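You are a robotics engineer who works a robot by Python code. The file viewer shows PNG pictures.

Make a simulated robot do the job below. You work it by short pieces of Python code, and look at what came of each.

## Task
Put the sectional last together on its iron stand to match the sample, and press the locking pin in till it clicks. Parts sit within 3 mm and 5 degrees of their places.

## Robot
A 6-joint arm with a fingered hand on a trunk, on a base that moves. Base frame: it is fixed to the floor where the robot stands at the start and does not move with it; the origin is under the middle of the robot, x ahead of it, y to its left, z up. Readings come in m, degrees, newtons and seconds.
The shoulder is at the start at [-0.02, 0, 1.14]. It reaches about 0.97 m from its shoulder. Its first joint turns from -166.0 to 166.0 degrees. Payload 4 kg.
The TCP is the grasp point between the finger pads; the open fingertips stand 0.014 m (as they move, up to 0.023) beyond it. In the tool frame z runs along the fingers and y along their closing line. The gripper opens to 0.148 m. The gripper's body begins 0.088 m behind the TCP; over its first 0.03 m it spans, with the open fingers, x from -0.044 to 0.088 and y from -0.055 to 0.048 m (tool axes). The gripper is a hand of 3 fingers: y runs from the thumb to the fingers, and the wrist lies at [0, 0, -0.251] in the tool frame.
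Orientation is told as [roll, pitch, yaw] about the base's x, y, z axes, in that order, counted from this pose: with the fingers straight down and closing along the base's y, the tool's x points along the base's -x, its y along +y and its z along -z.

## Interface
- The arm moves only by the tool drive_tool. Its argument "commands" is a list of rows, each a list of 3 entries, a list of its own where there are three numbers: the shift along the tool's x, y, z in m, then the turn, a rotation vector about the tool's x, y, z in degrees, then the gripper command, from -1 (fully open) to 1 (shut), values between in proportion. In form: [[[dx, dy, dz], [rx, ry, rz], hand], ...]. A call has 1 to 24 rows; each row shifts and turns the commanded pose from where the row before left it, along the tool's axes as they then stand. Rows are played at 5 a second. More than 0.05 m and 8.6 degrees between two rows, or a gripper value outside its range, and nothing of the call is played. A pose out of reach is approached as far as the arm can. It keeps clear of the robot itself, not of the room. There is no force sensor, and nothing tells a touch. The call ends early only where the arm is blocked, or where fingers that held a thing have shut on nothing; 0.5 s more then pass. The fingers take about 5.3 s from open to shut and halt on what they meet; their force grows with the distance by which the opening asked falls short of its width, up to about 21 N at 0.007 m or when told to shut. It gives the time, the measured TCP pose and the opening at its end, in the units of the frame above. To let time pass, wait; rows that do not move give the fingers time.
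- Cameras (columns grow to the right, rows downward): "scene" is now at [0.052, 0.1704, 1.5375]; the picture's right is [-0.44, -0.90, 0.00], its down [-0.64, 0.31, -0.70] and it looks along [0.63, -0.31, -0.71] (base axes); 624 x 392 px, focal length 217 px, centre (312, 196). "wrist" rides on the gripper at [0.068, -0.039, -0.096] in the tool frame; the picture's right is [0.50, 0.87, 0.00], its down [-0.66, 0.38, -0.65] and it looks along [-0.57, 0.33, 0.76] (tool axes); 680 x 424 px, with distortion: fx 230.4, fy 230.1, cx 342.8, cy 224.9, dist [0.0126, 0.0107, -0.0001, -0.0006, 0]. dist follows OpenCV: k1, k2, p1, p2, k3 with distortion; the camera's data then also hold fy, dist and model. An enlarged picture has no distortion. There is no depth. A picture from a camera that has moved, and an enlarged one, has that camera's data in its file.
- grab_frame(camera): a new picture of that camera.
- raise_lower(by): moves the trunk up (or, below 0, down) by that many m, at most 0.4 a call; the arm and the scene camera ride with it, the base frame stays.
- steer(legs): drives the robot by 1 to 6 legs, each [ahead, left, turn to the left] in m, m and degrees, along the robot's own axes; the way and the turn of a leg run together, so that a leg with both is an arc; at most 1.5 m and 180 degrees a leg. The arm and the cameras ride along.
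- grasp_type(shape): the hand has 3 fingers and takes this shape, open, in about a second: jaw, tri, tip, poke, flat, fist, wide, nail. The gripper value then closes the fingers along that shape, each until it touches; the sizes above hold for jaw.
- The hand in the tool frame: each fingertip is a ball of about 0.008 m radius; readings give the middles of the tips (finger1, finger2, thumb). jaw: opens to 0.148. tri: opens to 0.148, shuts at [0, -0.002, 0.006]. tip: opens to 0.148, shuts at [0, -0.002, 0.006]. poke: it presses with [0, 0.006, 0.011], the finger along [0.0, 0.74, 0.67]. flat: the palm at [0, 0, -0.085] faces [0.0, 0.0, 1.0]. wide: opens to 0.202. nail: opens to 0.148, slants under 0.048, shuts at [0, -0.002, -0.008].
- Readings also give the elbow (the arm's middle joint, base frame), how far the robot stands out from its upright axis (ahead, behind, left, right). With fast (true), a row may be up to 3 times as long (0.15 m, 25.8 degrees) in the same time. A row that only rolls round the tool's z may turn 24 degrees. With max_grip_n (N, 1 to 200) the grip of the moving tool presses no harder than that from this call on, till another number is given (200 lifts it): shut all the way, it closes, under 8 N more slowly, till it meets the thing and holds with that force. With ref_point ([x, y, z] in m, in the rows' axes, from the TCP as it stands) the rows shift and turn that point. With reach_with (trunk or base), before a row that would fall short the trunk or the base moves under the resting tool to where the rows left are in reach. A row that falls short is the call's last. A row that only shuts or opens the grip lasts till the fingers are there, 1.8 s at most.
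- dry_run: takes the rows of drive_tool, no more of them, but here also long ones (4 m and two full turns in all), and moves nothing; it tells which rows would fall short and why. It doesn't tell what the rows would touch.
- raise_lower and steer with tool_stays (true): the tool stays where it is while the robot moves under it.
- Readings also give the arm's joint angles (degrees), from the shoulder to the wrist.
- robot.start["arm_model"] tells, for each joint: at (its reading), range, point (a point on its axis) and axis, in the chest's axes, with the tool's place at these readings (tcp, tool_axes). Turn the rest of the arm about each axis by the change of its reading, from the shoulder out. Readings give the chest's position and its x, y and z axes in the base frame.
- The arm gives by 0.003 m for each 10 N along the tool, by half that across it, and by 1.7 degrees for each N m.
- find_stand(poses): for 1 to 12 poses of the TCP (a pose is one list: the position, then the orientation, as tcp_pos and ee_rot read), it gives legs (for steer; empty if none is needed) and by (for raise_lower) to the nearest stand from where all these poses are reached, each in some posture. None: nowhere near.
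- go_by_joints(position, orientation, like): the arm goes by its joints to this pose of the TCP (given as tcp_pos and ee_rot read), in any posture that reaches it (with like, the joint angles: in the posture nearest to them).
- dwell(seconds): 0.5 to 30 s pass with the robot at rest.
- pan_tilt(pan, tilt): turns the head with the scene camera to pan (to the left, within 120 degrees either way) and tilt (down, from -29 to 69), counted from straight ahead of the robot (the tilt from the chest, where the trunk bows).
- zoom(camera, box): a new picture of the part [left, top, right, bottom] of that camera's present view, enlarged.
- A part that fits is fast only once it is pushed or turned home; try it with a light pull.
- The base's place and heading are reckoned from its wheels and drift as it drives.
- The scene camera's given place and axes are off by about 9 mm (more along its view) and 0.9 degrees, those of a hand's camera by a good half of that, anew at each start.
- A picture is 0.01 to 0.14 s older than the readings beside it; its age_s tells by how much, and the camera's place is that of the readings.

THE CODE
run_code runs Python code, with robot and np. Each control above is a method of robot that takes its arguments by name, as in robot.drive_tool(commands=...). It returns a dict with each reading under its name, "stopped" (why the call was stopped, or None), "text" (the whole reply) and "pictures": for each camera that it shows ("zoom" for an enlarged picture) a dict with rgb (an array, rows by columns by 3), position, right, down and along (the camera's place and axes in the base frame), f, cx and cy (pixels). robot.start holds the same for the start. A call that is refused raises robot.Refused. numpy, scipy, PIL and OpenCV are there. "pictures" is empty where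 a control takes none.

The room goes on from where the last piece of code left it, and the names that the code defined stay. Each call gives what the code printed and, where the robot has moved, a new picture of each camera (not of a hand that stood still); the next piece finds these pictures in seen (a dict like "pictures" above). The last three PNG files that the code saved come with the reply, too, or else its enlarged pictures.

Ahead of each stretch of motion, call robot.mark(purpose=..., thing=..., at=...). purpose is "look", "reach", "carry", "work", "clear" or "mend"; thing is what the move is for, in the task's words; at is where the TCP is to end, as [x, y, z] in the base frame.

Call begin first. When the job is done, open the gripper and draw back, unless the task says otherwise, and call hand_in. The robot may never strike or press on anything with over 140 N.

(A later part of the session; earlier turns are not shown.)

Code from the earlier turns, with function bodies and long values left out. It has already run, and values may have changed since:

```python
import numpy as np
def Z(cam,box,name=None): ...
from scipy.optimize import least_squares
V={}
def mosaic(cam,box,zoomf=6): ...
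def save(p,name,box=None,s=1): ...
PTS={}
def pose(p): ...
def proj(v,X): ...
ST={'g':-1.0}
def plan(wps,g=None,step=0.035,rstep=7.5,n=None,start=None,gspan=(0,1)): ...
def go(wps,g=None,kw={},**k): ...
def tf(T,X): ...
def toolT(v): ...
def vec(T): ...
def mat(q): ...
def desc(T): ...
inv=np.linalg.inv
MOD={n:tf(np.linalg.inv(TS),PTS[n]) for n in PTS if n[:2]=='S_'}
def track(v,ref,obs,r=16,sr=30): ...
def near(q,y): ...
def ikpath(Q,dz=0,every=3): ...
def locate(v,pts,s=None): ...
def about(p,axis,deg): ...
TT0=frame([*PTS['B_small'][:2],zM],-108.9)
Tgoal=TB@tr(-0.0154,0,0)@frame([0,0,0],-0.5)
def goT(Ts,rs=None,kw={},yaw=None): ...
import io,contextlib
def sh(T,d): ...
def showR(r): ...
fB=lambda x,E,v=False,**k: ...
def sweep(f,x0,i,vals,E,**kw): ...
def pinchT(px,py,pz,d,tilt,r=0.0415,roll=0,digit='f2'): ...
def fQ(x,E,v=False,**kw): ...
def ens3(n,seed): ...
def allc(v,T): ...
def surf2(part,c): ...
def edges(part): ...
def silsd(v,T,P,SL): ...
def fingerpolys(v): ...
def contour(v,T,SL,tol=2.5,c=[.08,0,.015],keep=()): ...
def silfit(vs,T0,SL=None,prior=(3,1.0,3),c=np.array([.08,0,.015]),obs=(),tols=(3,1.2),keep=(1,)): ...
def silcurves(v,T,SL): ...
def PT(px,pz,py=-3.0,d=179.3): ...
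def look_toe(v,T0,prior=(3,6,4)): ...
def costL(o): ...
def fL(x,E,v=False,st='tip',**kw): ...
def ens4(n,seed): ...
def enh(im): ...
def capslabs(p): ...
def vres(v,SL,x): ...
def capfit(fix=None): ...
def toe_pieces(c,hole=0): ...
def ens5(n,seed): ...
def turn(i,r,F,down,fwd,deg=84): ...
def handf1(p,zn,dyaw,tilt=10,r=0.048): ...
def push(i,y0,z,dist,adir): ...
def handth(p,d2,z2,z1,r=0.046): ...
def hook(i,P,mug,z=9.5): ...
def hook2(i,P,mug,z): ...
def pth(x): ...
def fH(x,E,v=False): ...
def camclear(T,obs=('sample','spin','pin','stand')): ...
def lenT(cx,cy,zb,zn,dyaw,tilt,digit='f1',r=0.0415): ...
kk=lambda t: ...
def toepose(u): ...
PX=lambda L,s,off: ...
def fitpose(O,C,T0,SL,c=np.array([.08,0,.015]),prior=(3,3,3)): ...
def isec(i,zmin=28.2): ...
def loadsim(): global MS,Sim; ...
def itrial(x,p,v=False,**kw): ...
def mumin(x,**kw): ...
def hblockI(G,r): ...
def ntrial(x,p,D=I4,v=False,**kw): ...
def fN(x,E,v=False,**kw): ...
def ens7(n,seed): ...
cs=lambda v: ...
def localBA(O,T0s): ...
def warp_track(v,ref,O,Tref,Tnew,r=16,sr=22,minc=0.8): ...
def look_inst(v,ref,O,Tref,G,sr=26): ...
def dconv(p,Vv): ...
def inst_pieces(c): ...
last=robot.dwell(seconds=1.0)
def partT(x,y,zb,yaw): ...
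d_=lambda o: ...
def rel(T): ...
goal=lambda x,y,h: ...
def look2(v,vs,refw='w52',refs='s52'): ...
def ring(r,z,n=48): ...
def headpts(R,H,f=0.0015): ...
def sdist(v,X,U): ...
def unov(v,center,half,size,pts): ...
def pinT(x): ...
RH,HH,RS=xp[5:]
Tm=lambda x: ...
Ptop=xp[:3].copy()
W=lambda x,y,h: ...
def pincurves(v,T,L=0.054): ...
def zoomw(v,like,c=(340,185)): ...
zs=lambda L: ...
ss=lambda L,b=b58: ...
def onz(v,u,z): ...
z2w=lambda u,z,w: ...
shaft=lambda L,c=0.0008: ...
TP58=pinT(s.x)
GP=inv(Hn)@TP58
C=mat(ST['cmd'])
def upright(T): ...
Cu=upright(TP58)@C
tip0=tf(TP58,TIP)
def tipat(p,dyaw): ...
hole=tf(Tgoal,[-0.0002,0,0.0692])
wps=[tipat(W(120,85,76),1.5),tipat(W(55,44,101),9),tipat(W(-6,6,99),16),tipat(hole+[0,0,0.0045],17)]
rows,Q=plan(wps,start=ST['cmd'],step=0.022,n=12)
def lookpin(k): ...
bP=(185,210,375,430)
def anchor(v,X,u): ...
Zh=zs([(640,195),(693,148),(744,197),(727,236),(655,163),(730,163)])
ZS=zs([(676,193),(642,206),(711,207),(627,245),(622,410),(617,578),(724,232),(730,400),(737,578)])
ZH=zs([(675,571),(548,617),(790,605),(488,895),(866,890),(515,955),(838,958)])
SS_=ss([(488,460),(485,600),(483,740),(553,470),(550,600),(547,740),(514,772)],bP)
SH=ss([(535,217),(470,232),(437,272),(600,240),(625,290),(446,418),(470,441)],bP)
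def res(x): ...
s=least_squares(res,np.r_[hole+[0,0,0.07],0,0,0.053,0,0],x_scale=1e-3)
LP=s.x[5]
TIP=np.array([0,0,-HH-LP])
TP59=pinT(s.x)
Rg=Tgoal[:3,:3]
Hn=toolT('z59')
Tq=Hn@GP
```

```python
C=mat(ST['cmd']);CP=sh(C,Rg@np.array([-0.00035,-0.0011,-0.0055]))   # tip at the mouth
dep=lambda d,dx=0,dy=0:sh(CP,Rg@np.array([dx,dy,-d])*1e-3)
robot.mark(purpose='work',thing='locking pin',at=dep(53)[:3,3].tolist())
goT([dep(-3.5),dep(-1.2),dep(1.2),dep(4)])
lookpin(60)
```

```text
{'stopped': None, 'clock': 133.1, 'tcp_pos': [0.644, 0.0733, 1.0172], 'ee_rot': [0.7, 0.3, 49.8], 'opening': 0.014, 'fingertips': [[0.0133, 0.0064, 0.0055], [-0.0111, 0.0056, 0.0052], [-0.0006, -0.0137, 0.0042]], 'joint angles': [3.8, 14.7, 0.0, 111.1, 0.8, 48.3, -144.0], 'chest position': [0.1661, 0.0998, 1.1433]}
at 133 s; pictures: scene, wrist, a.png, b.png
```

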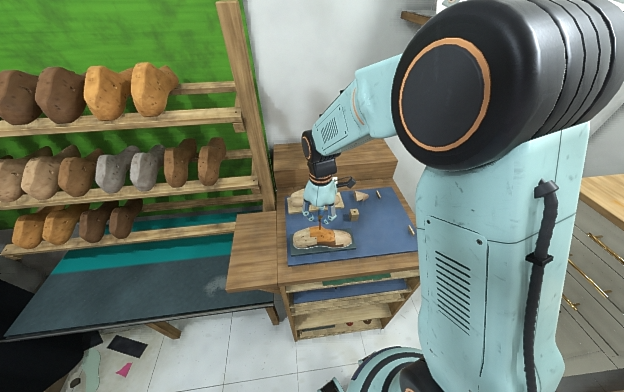

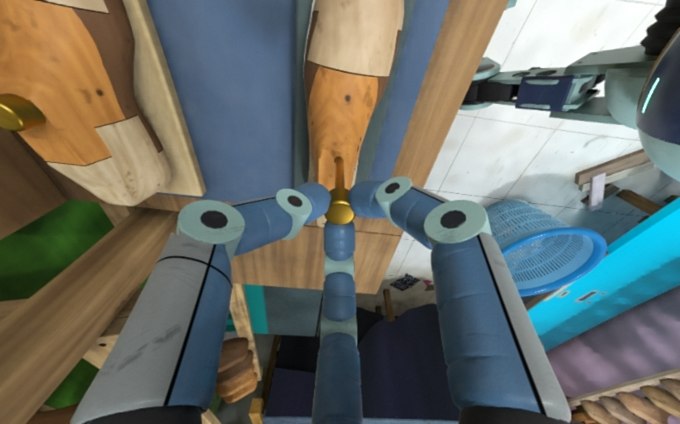

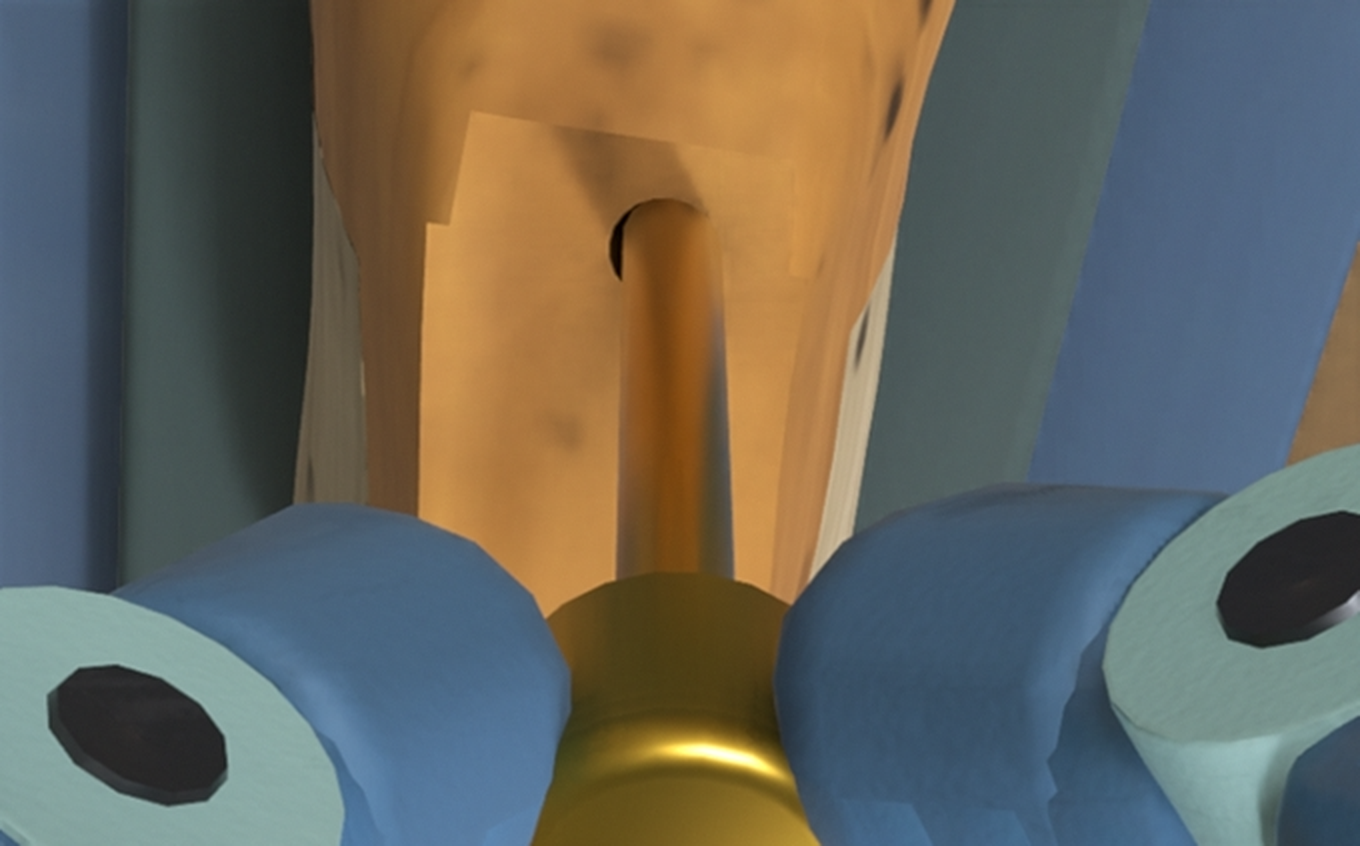

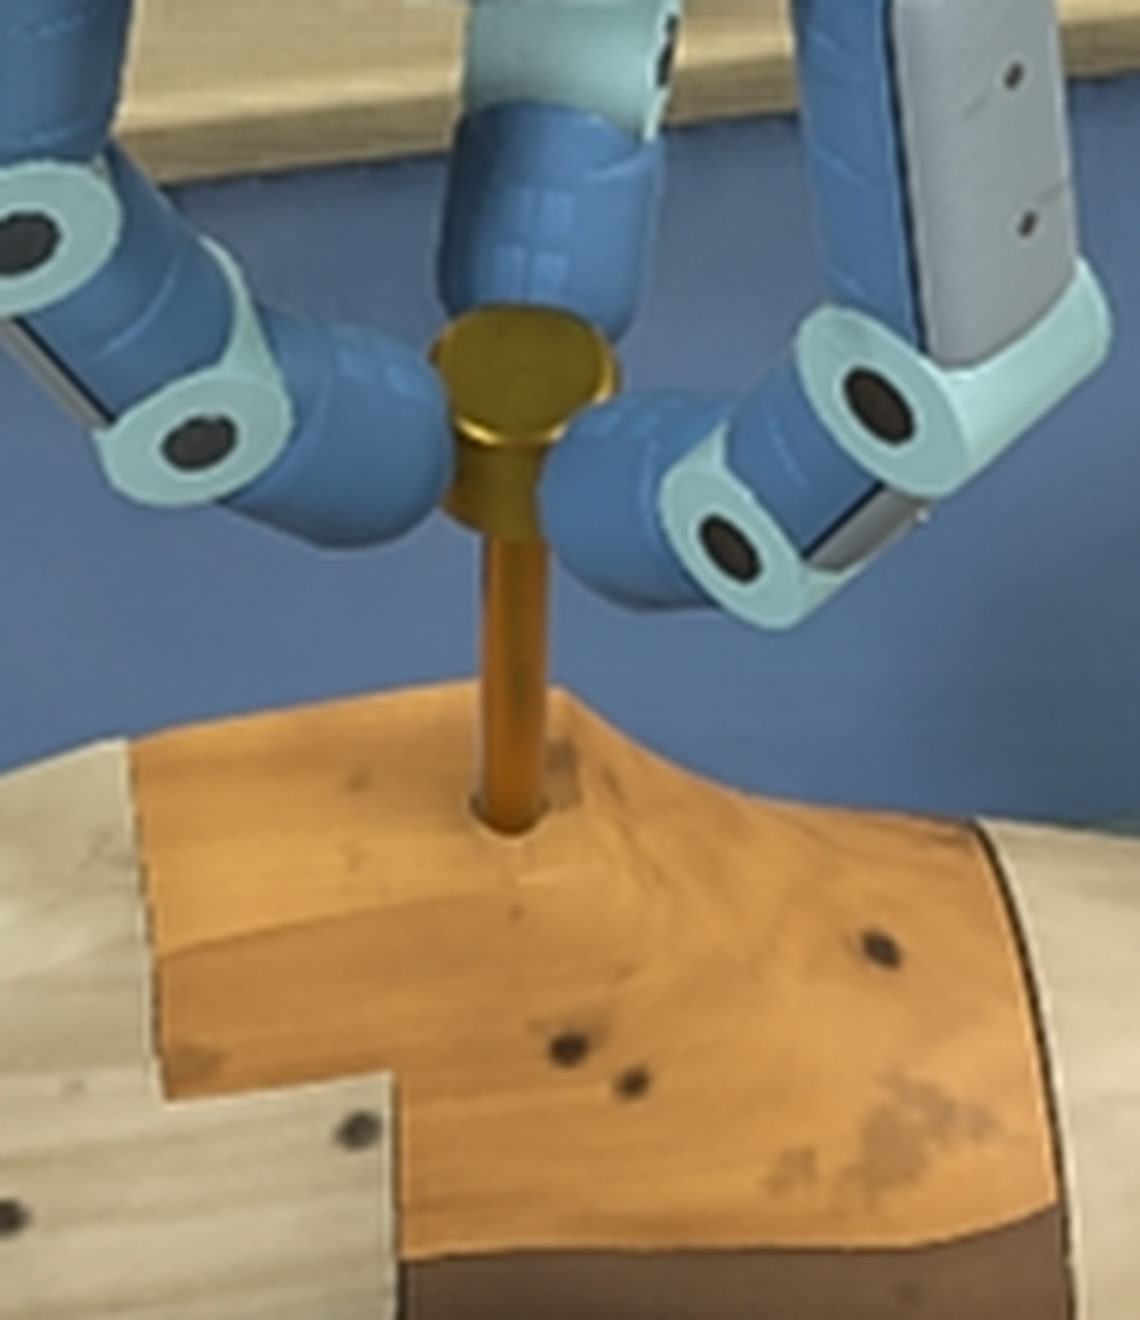

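```python
goT([dep(d,0,0.55) for d in(8,16,25,33,39,43,46)])
def lookpin(k,c=(340,188)):
    V['w%d'%k]=mosaic('wrist',[100,0,640,400],4);V['s%d'%k]=mosaic('scene',[275,172,445,280]);zoomw('z%d'%k,'w%d'%k,c)
    V['s%d'%k]['R'],V['s%d'%k]['P']=pose('s59')
    save(V['z%d'%k],'a.png',None,2);save(V['s%d'%k],'b.png',(185,240,375,430),6)
lookpin(61)
```

```text
{'stopped': None, 'clock': 134.9, 'tcp_pos': [0.6439, 0.0726, 0.9812], 'ee_rot': [0.6, 0.3, 49.8], 'opening': 0.0149, 'fingertips': [[0.0133, 0.0064, 0.0055], [-0.0105, 0.0068, 0.0059], [-0.0004, -0.0131, 0.005]], 'joint angles': [3.8, 18.5, 0.0, 112.8, 0.8, 42.7, -144.1], 'chest position': [0.1657, 0.0998, 1.1433]}
at 135 s; pictures: scene, wrist, a.png, b.png
```

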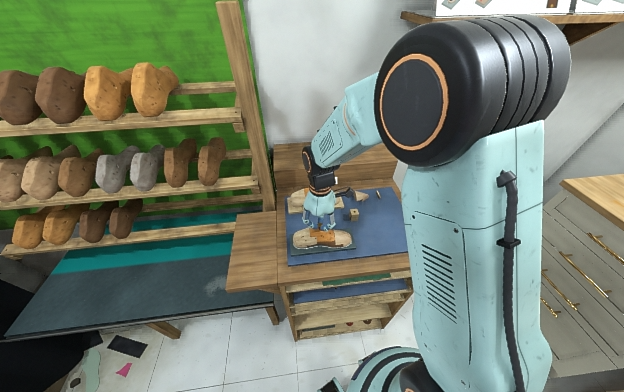

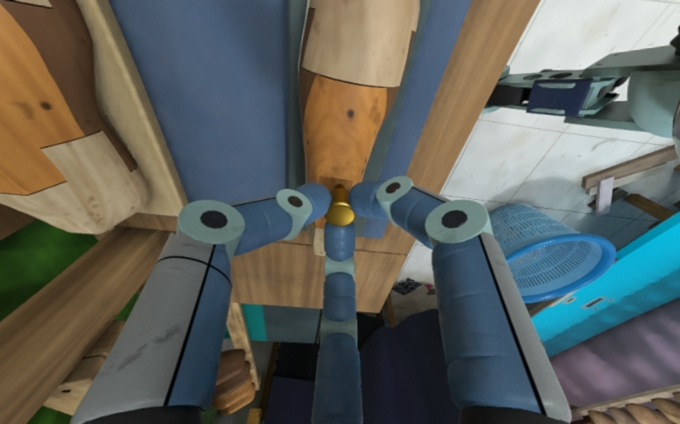

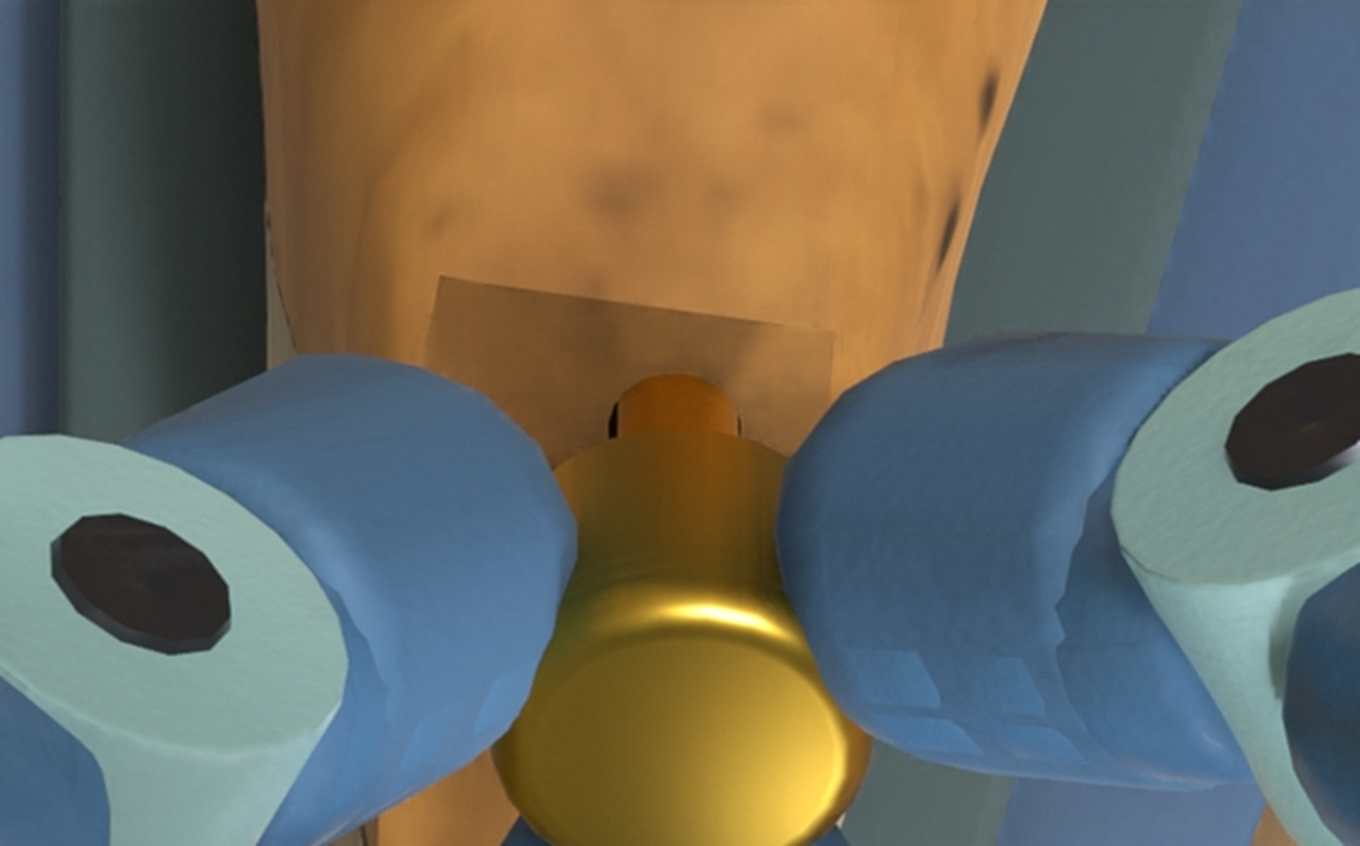

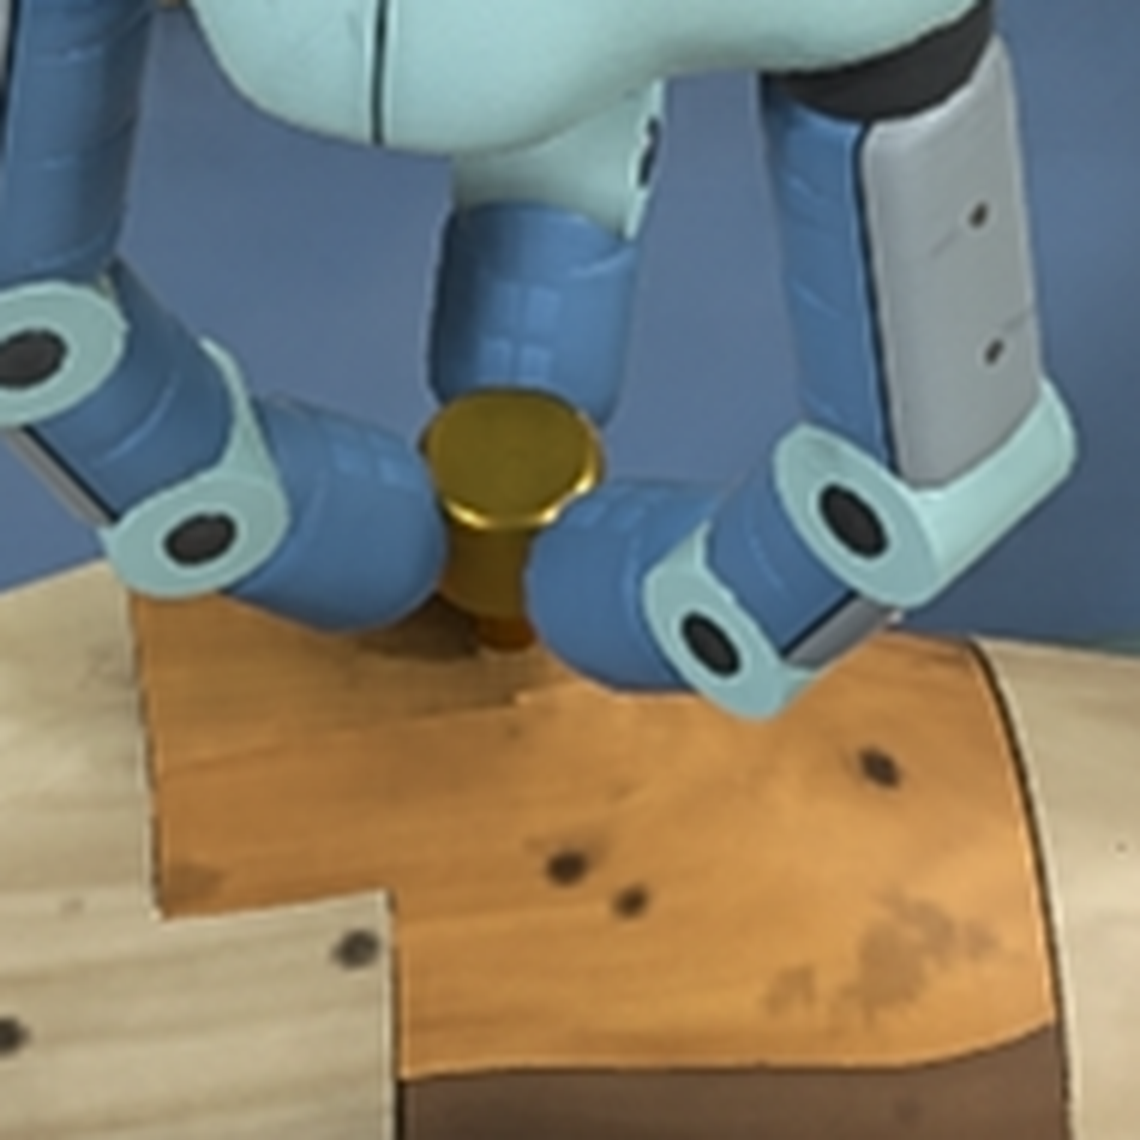

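```python
bQ=(185,240,375,430)
def gap_s(v,pts):
    U=ss(pts,bQ)
    with contextlib.redirect_stdout(io.StringIO()): t=track(v,'s59',[('s59',n,u) for n,u in zip('abcd',ss([(880,948),(569,1048),(633,1083),(358,1131)],bP))],r=7,sr=8)
    ref=dict(zip('abcd',ss([(880,948),(569,1048),(633,1083),(358,1131)],bP)));d=np.array([u-ref[n] for _,n,u in t]);print('knots moved px',d.round(2).tolist())
    s=least_squares(lambda x:sdist('s59',hole+Rg@[x[0],0,x[1]]+headpts(RH,HH),U-d.mean(0))+0.37,[0,0.02],x_scale=1e-3);print('scene: dx %.1f gap %.1f'%(s.x[0]*1e3,(s.x[1]-HH)*1e3),s.fun.round(1))
gap_s('s61',[(515,388),(450,404),(420,442),(582,412),(605,460),(436,592),(460,612)])
print(ST['cmd'][:3].round(4),last['tcp_pos'])
def gap_w(v,nL,nR,pts):
    anchor(v,hole+Rg@[0.0068,0.00255,0],zs([nL,nR]).mean(0));print('edge len',np.linalg.norm(np.diff(zs([nL,nR]),axis=0)).round(1),np.linalg.norm(np.diff(proj(v,tf(Tgoal,[MOD['i_nL'],MOD['i_nR']])),axis=0)).round(1))
    s=least_squares(lambda x:sdist(v,hole+Rg@[0,x[0],x[1]]+headpts(RH,HH),zs(pts))-x[2],[0,0.02,0],x_scale=1e-3);print('wrist: dy %.1f gap %.1f'%(s.x[0]*1e3,(s.x[1]-HH)*1e3),s.fun.round(1))
    print('top in tool',tf(inv(toolT(v)),hole+Rg@[0,s.x[0],s.x[1]])*1e3)
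gap_w('z61',(441,275),(835,333),[(675,432),(555,470),(790,458),(493,745),(871,745),(515,812),(845,815)])
```

```text
knots moved px [[-0.12, -0.32], [-0.46, -0.41], [-0.42, -0.43], [-0.29, -0.38]]
scene: dx -0.3 gap 11.1 [0.3 0.3 0.1 0.9 0.4 0.5 1.1]
[0.6425 0.0736 0.9763] [0.6439, 0.0726, 0.9812]
anchor z61 [-0.8  0.7  0.3]
edge len 199.1 198.8
wrist: dy -0.6 gap 12.2 [-1.1  1.3  1.  -2.1 -1.6  1.4  1.1]
top in tool [ 2.8926 -0.1681 -2.3923]
at 135 s; pictures: none, as the robot has not moved
```

```python
def avgzoom(cam,box,n=4):
    ps=[Z(cam,box) for i in range(n)];p=dict(ps[0]);p['rgb']=np.mean([q['rgb'] for q in ps],0).round().astype(np.uint8);return p
p=avgzoom('wrist',[295,45,295+680/6,45+424/6]);save(p,'a.png',None,2.2)
p2=avgzoom('scene',[275,205,275+104,205+392/6],8);save(p2,'b.png',(150,110,430,270),5.5)
save(V['w55'],'c.png',(740,280,1240,900),2.2)
```

```text
at 135 s; pictures: a.png, b.png, c.png
```

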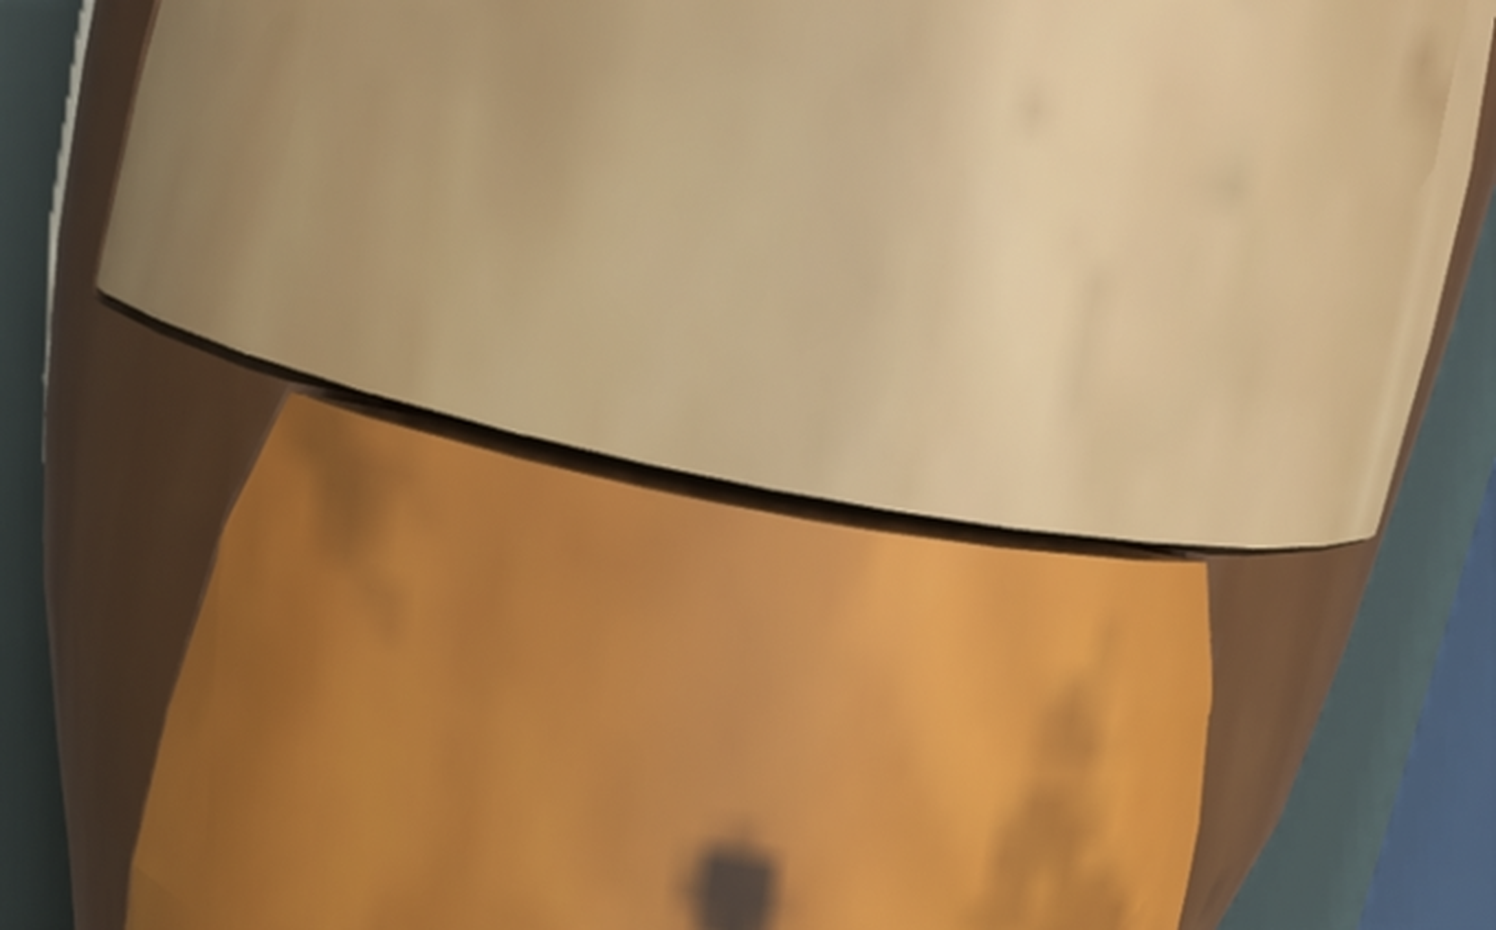

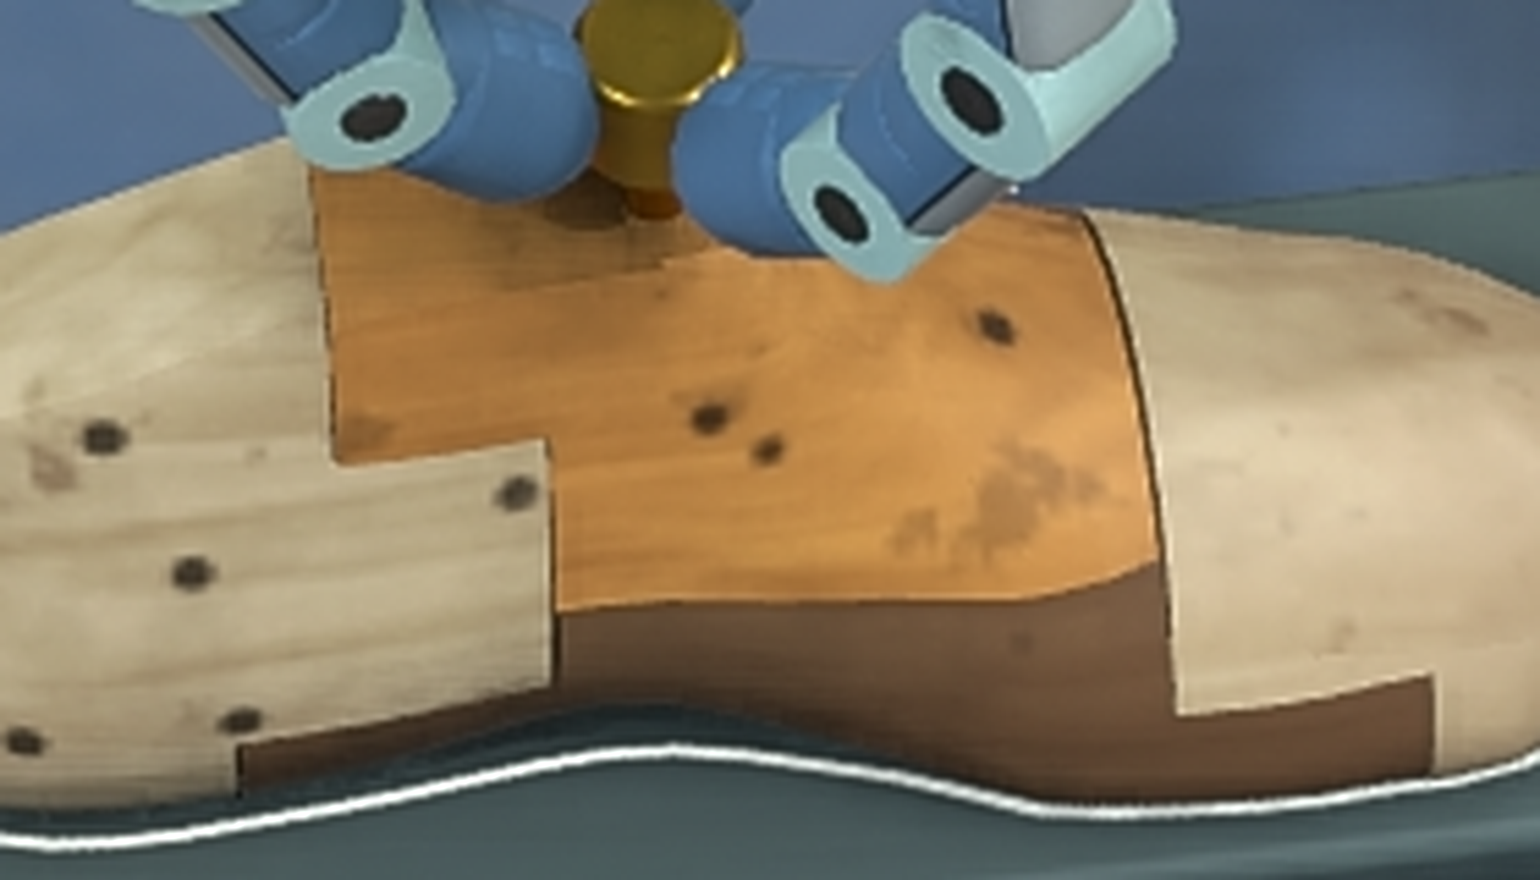

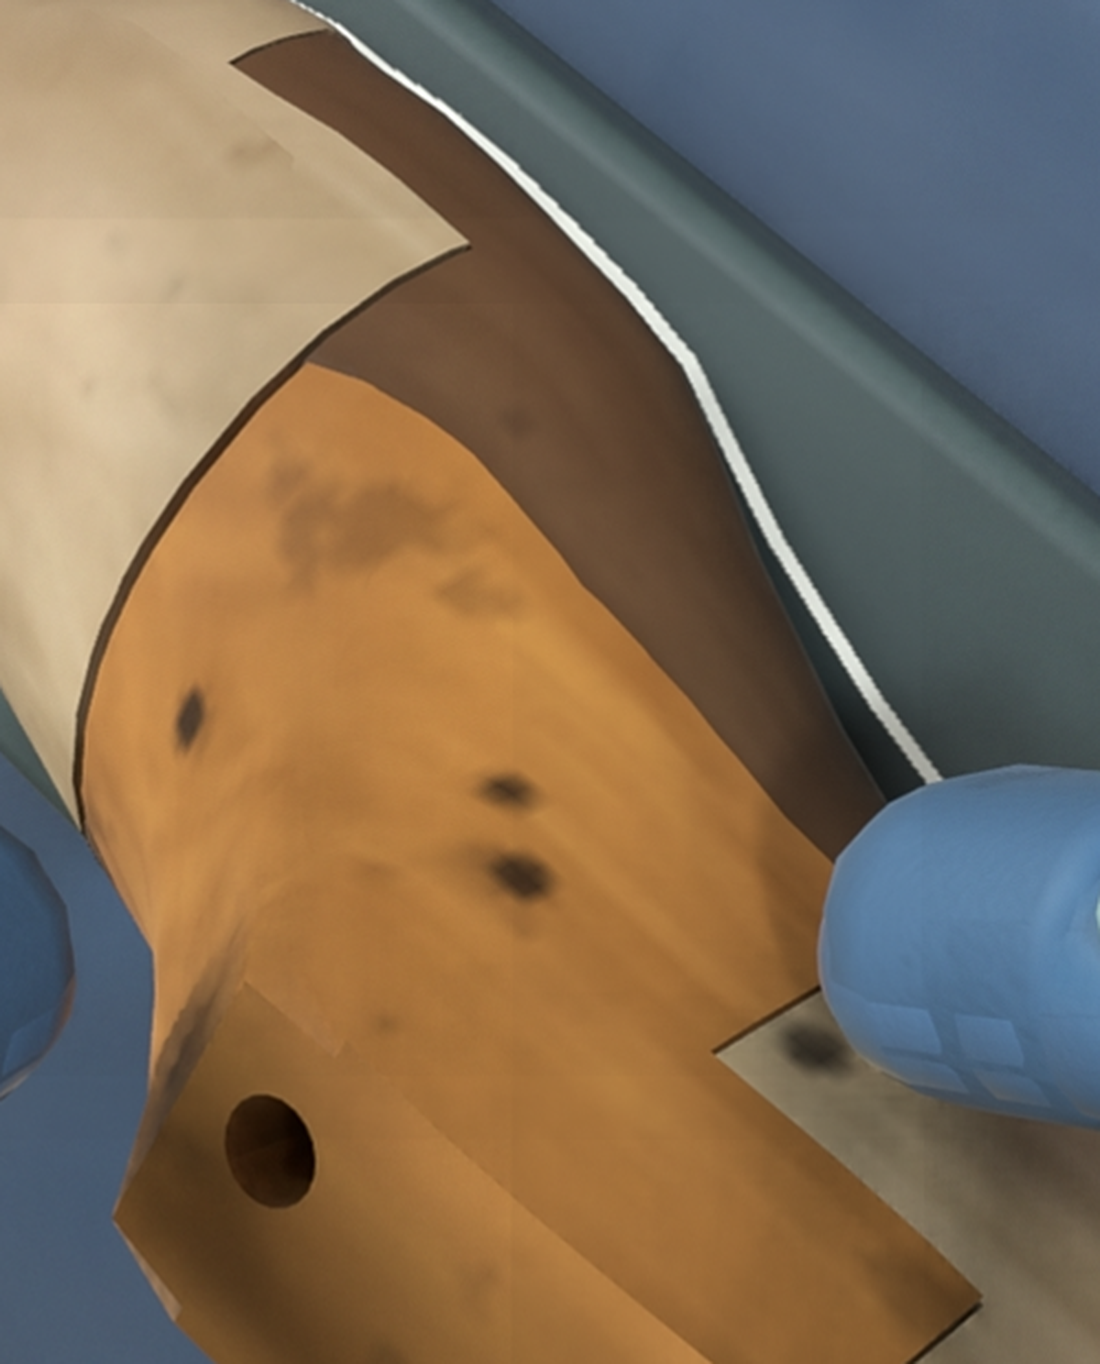

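```python
robot.mark(purpose='work',thing='locking pin',at=dep(53,0.55,0.9)[:3,3].tolist())
goT([dep(41,0.1,0.6),dep(40.3,0.55,0.9),dep(41.5,0.55,0.9),dep(44,0.55,0.9),dep(47,0.55,0.9)])
lookpin(62)
p=avgzoom('wrist',[295,45,295+680/6,45+424/6]);save(p,'c.png',None,2.2)
print(ST['cmd'][:3].round(4))
```

```text
{'stopped': None, 'clock': 136.1, 'tcp_pos': [0.6441, 0.0717, 0.9799], 'ee_rot': [0.6, 0.3, 49.8], 'opening': 0.0146, 'fingertips': [[0.0133, 0.0064, 0.0055], [-0.0105, 0.0068, 0.0059], [-0.0004, -0.0131, 0.005]], 'joint angles': [3.9, 18.7, 0.0, 112.8, 0.9, 42.5, -144.2], 'chest position': [0.1648, 0.0997, 1.1437]}
[0.6427 0.073  0.9753]
at 136 s; pictures: scene, wrist, a.png, b.png, c.png
```

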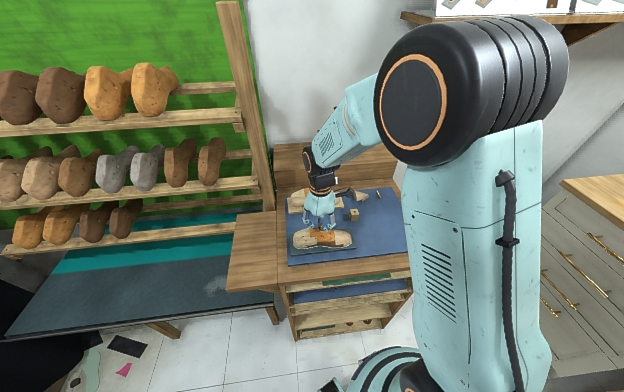

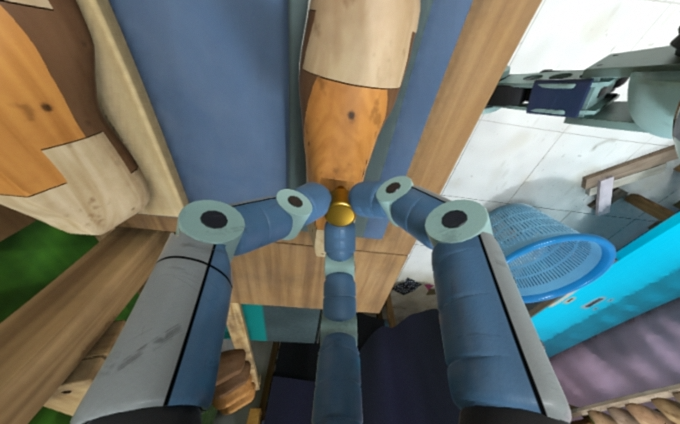

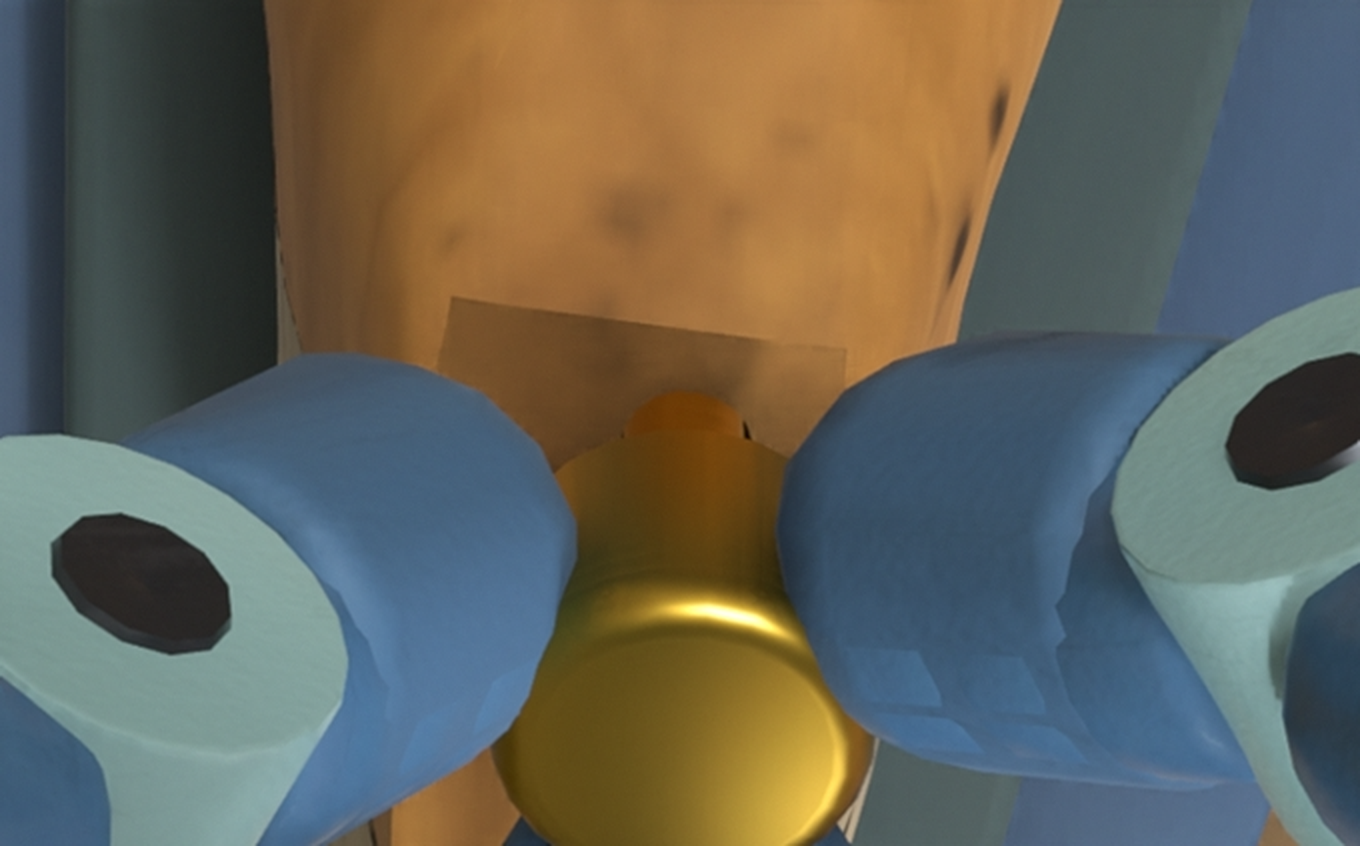

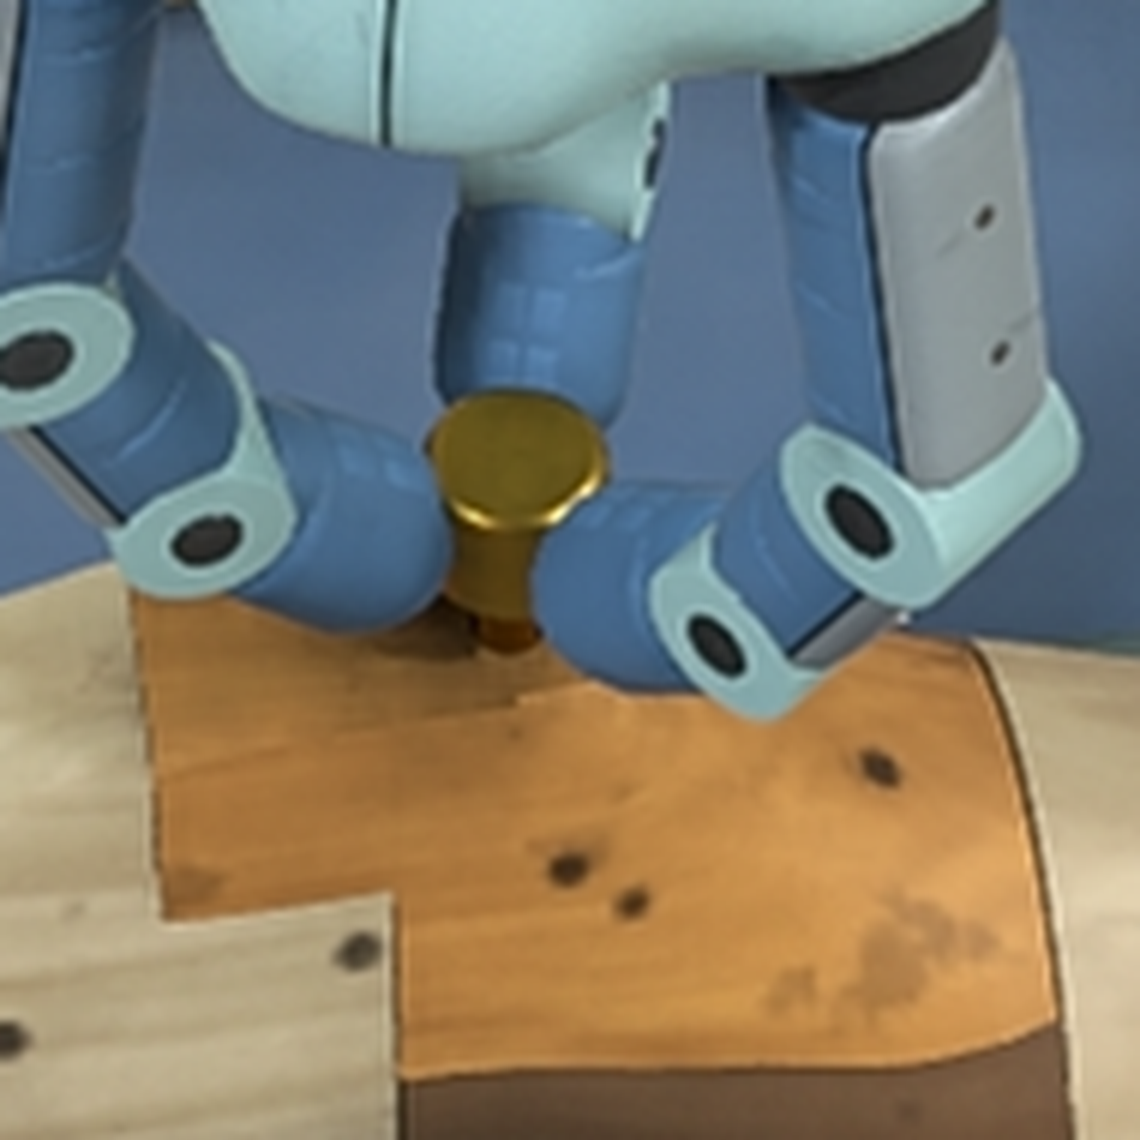

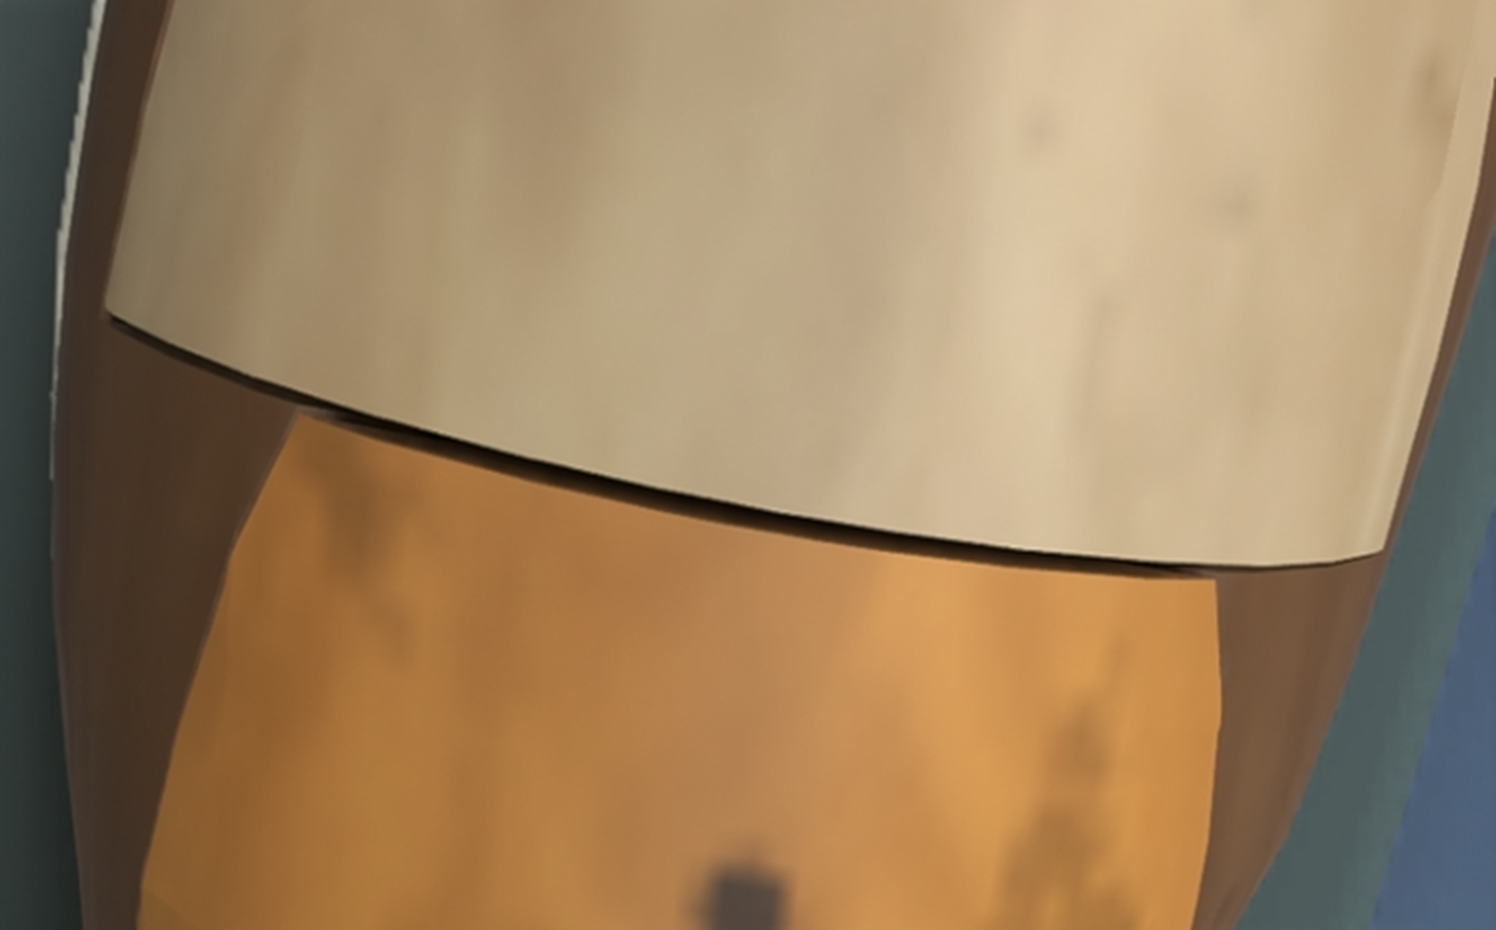

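```python
gap_w('z62',(452,296),(847,350),[(675,431),(555,469),(790,457),(493,745),(873,745),(515,812),(846,815)])
gap_s('s62',[(521,389),(456,405),(426,444),(588,414),(611,461),(442,593),(466,613)])
for a,b in(('s61','s62'),):
    o=[(a,n,u) for n,u in zip(['knot','k4','k3','hk','j2','j1','j1b','head'],ss([(879,767),(567,866),(631,901),(357,948),(199,538),(711,645),(852,518),(512,455)],bQ))]
    track(b,a,o,r=9,sr=8)
o=[('w61',n,np.array(u,float)) for n,u in [('knot',proj('w61',tf(Tgoal,MOD['i_knot']))),('nL',proj('w61',tf(Tgoal,MOD['i_nL']))),('fL',proj('w61',tf(Tgoal,MOD['i_fL']))),('fR',proj('w61',tf(Tgoal,MOD['i_fR']))),('bL',proj('w61',tf(Tgoal,MOD['t_bL']))),('bR',proj('w61',tf(Tgoal,MOD['t_bR'])))]]
t=track('w62','w61',o,r=22,sr=14)
X={'knot':'i_knot','nL':'i_nL','fL':'i_fL','fR':'i_fR','bL':'t_bL','bR':'t_bR'};o0=d_(o)
s=least_squares(lambda x:np.concatenate([proj('w61',tf(Tgoal,MOD[X[n]]-x))-u for _,n,u in t]),np.zeros(3),x_scale=1e-3);print('hand moved',s.x*1e3,s.fun.round(2))
```

```text
anchor z62 [0.4 1.3 0.8]
edge len 199.3 199.5
wrist: dy -0.0 gap 10.7 [-1.   1.4  0.8 -2.1 -1.4  1.3  0.9]
top in tool [ 2.6358  0.0081 -1.9533]
knots moved px [[-0.08, -0.28], [-0.17, -0.1], [-0.11, -0.13], [-0.08, 0.03]]
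scene: dx 0.1 gap 11.1 [0.3 0.3 0.  0.8 0.4 0.5 1. ]
knot [0. 0.]; k4 [0.3 0.3]; k3 [0.3 0.3]; hk [0.2 0.4]; j2 [1.2 0.2]; j1 [0.9 0.2]; j1b [0.9 0.1]; head [1.2 0.3]; 
knot [2.9 6.2]; nL [4.2 6.8]; fL [2.5 6.9]; fR [2.4 5.4]; bL [2.4 6.5]; bR [2.  4.7]; 
hand moved [ 0.6396  0.5159 -0.5267] [-0.14  0.01 -1.21 -0.56  0.39 -0.54  0.22  0.7   0.37 -0.53  0.47  1.02]
at 136 s; pictures: none, as the robot has not moved
```

```python
goT([dep(47.3,0.45,0.8),dep(48,0.45,0.8),dep(49.5,0.45,0.8),dep(51,0.45,0.8)],[0.008]*4,kw=dict(max_grip_n=20))
print(ST['g'],ST['cmd'][:3].round(4))
lookpin(63)
def handmove(v,ref='w61',g=np.zeros(3)):
    o=[(ref,n,proj(ref,tf(Tgoal,MOD[n]))) for n in X.values()]
    t=warp_track(v,ref,o,Tgoal,Tgoal,r=20,sr=22,minc=0.9)
    s=least_squares(lambda x:np.concatenate([proj(ref,tf(Tgoal,MOD[n]-x))-u for _,n,u in t]),np.zeros(3),x_scale=1e-3,loss='soft_l1');print('hand moved since',ref,(s.x*1e3).round(2),s.fun.round(1))
handmove('w63')
```

```text
{'stopped': None, 'clock': 137.4, 'tcp_pos': [0.645, 0.0723, 0.9738], 'ee_rot': [0.6, 0.3, 49.8], 'opening': 0.015, 'fingertips': [[0.0133, 0.0064, 0.0055], [-0.0105, 0.0068, 0.0059], [-0.0004, -0.0131, 0.005]], 'joint angles': [3.8, 19.1, 0.0, 113.0, 0.8, 41.9, -144.1], 'chest position': [0.1649, 0.0997, 1.1436]}
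1.0 [0.6426 0.0731 0.9713]
['i_knot', 'i_fL', 'i_fR', 't_bL', 't_bR']
hand moved since w61 [ 0.48  0.28 -4.97] [-0.7 -0.1  0.1 -0.7  0.   0.8  0.5 -0.9  0.1  1.4]
at 137 s; pictures: scene, wrist, a.png, b.png
```

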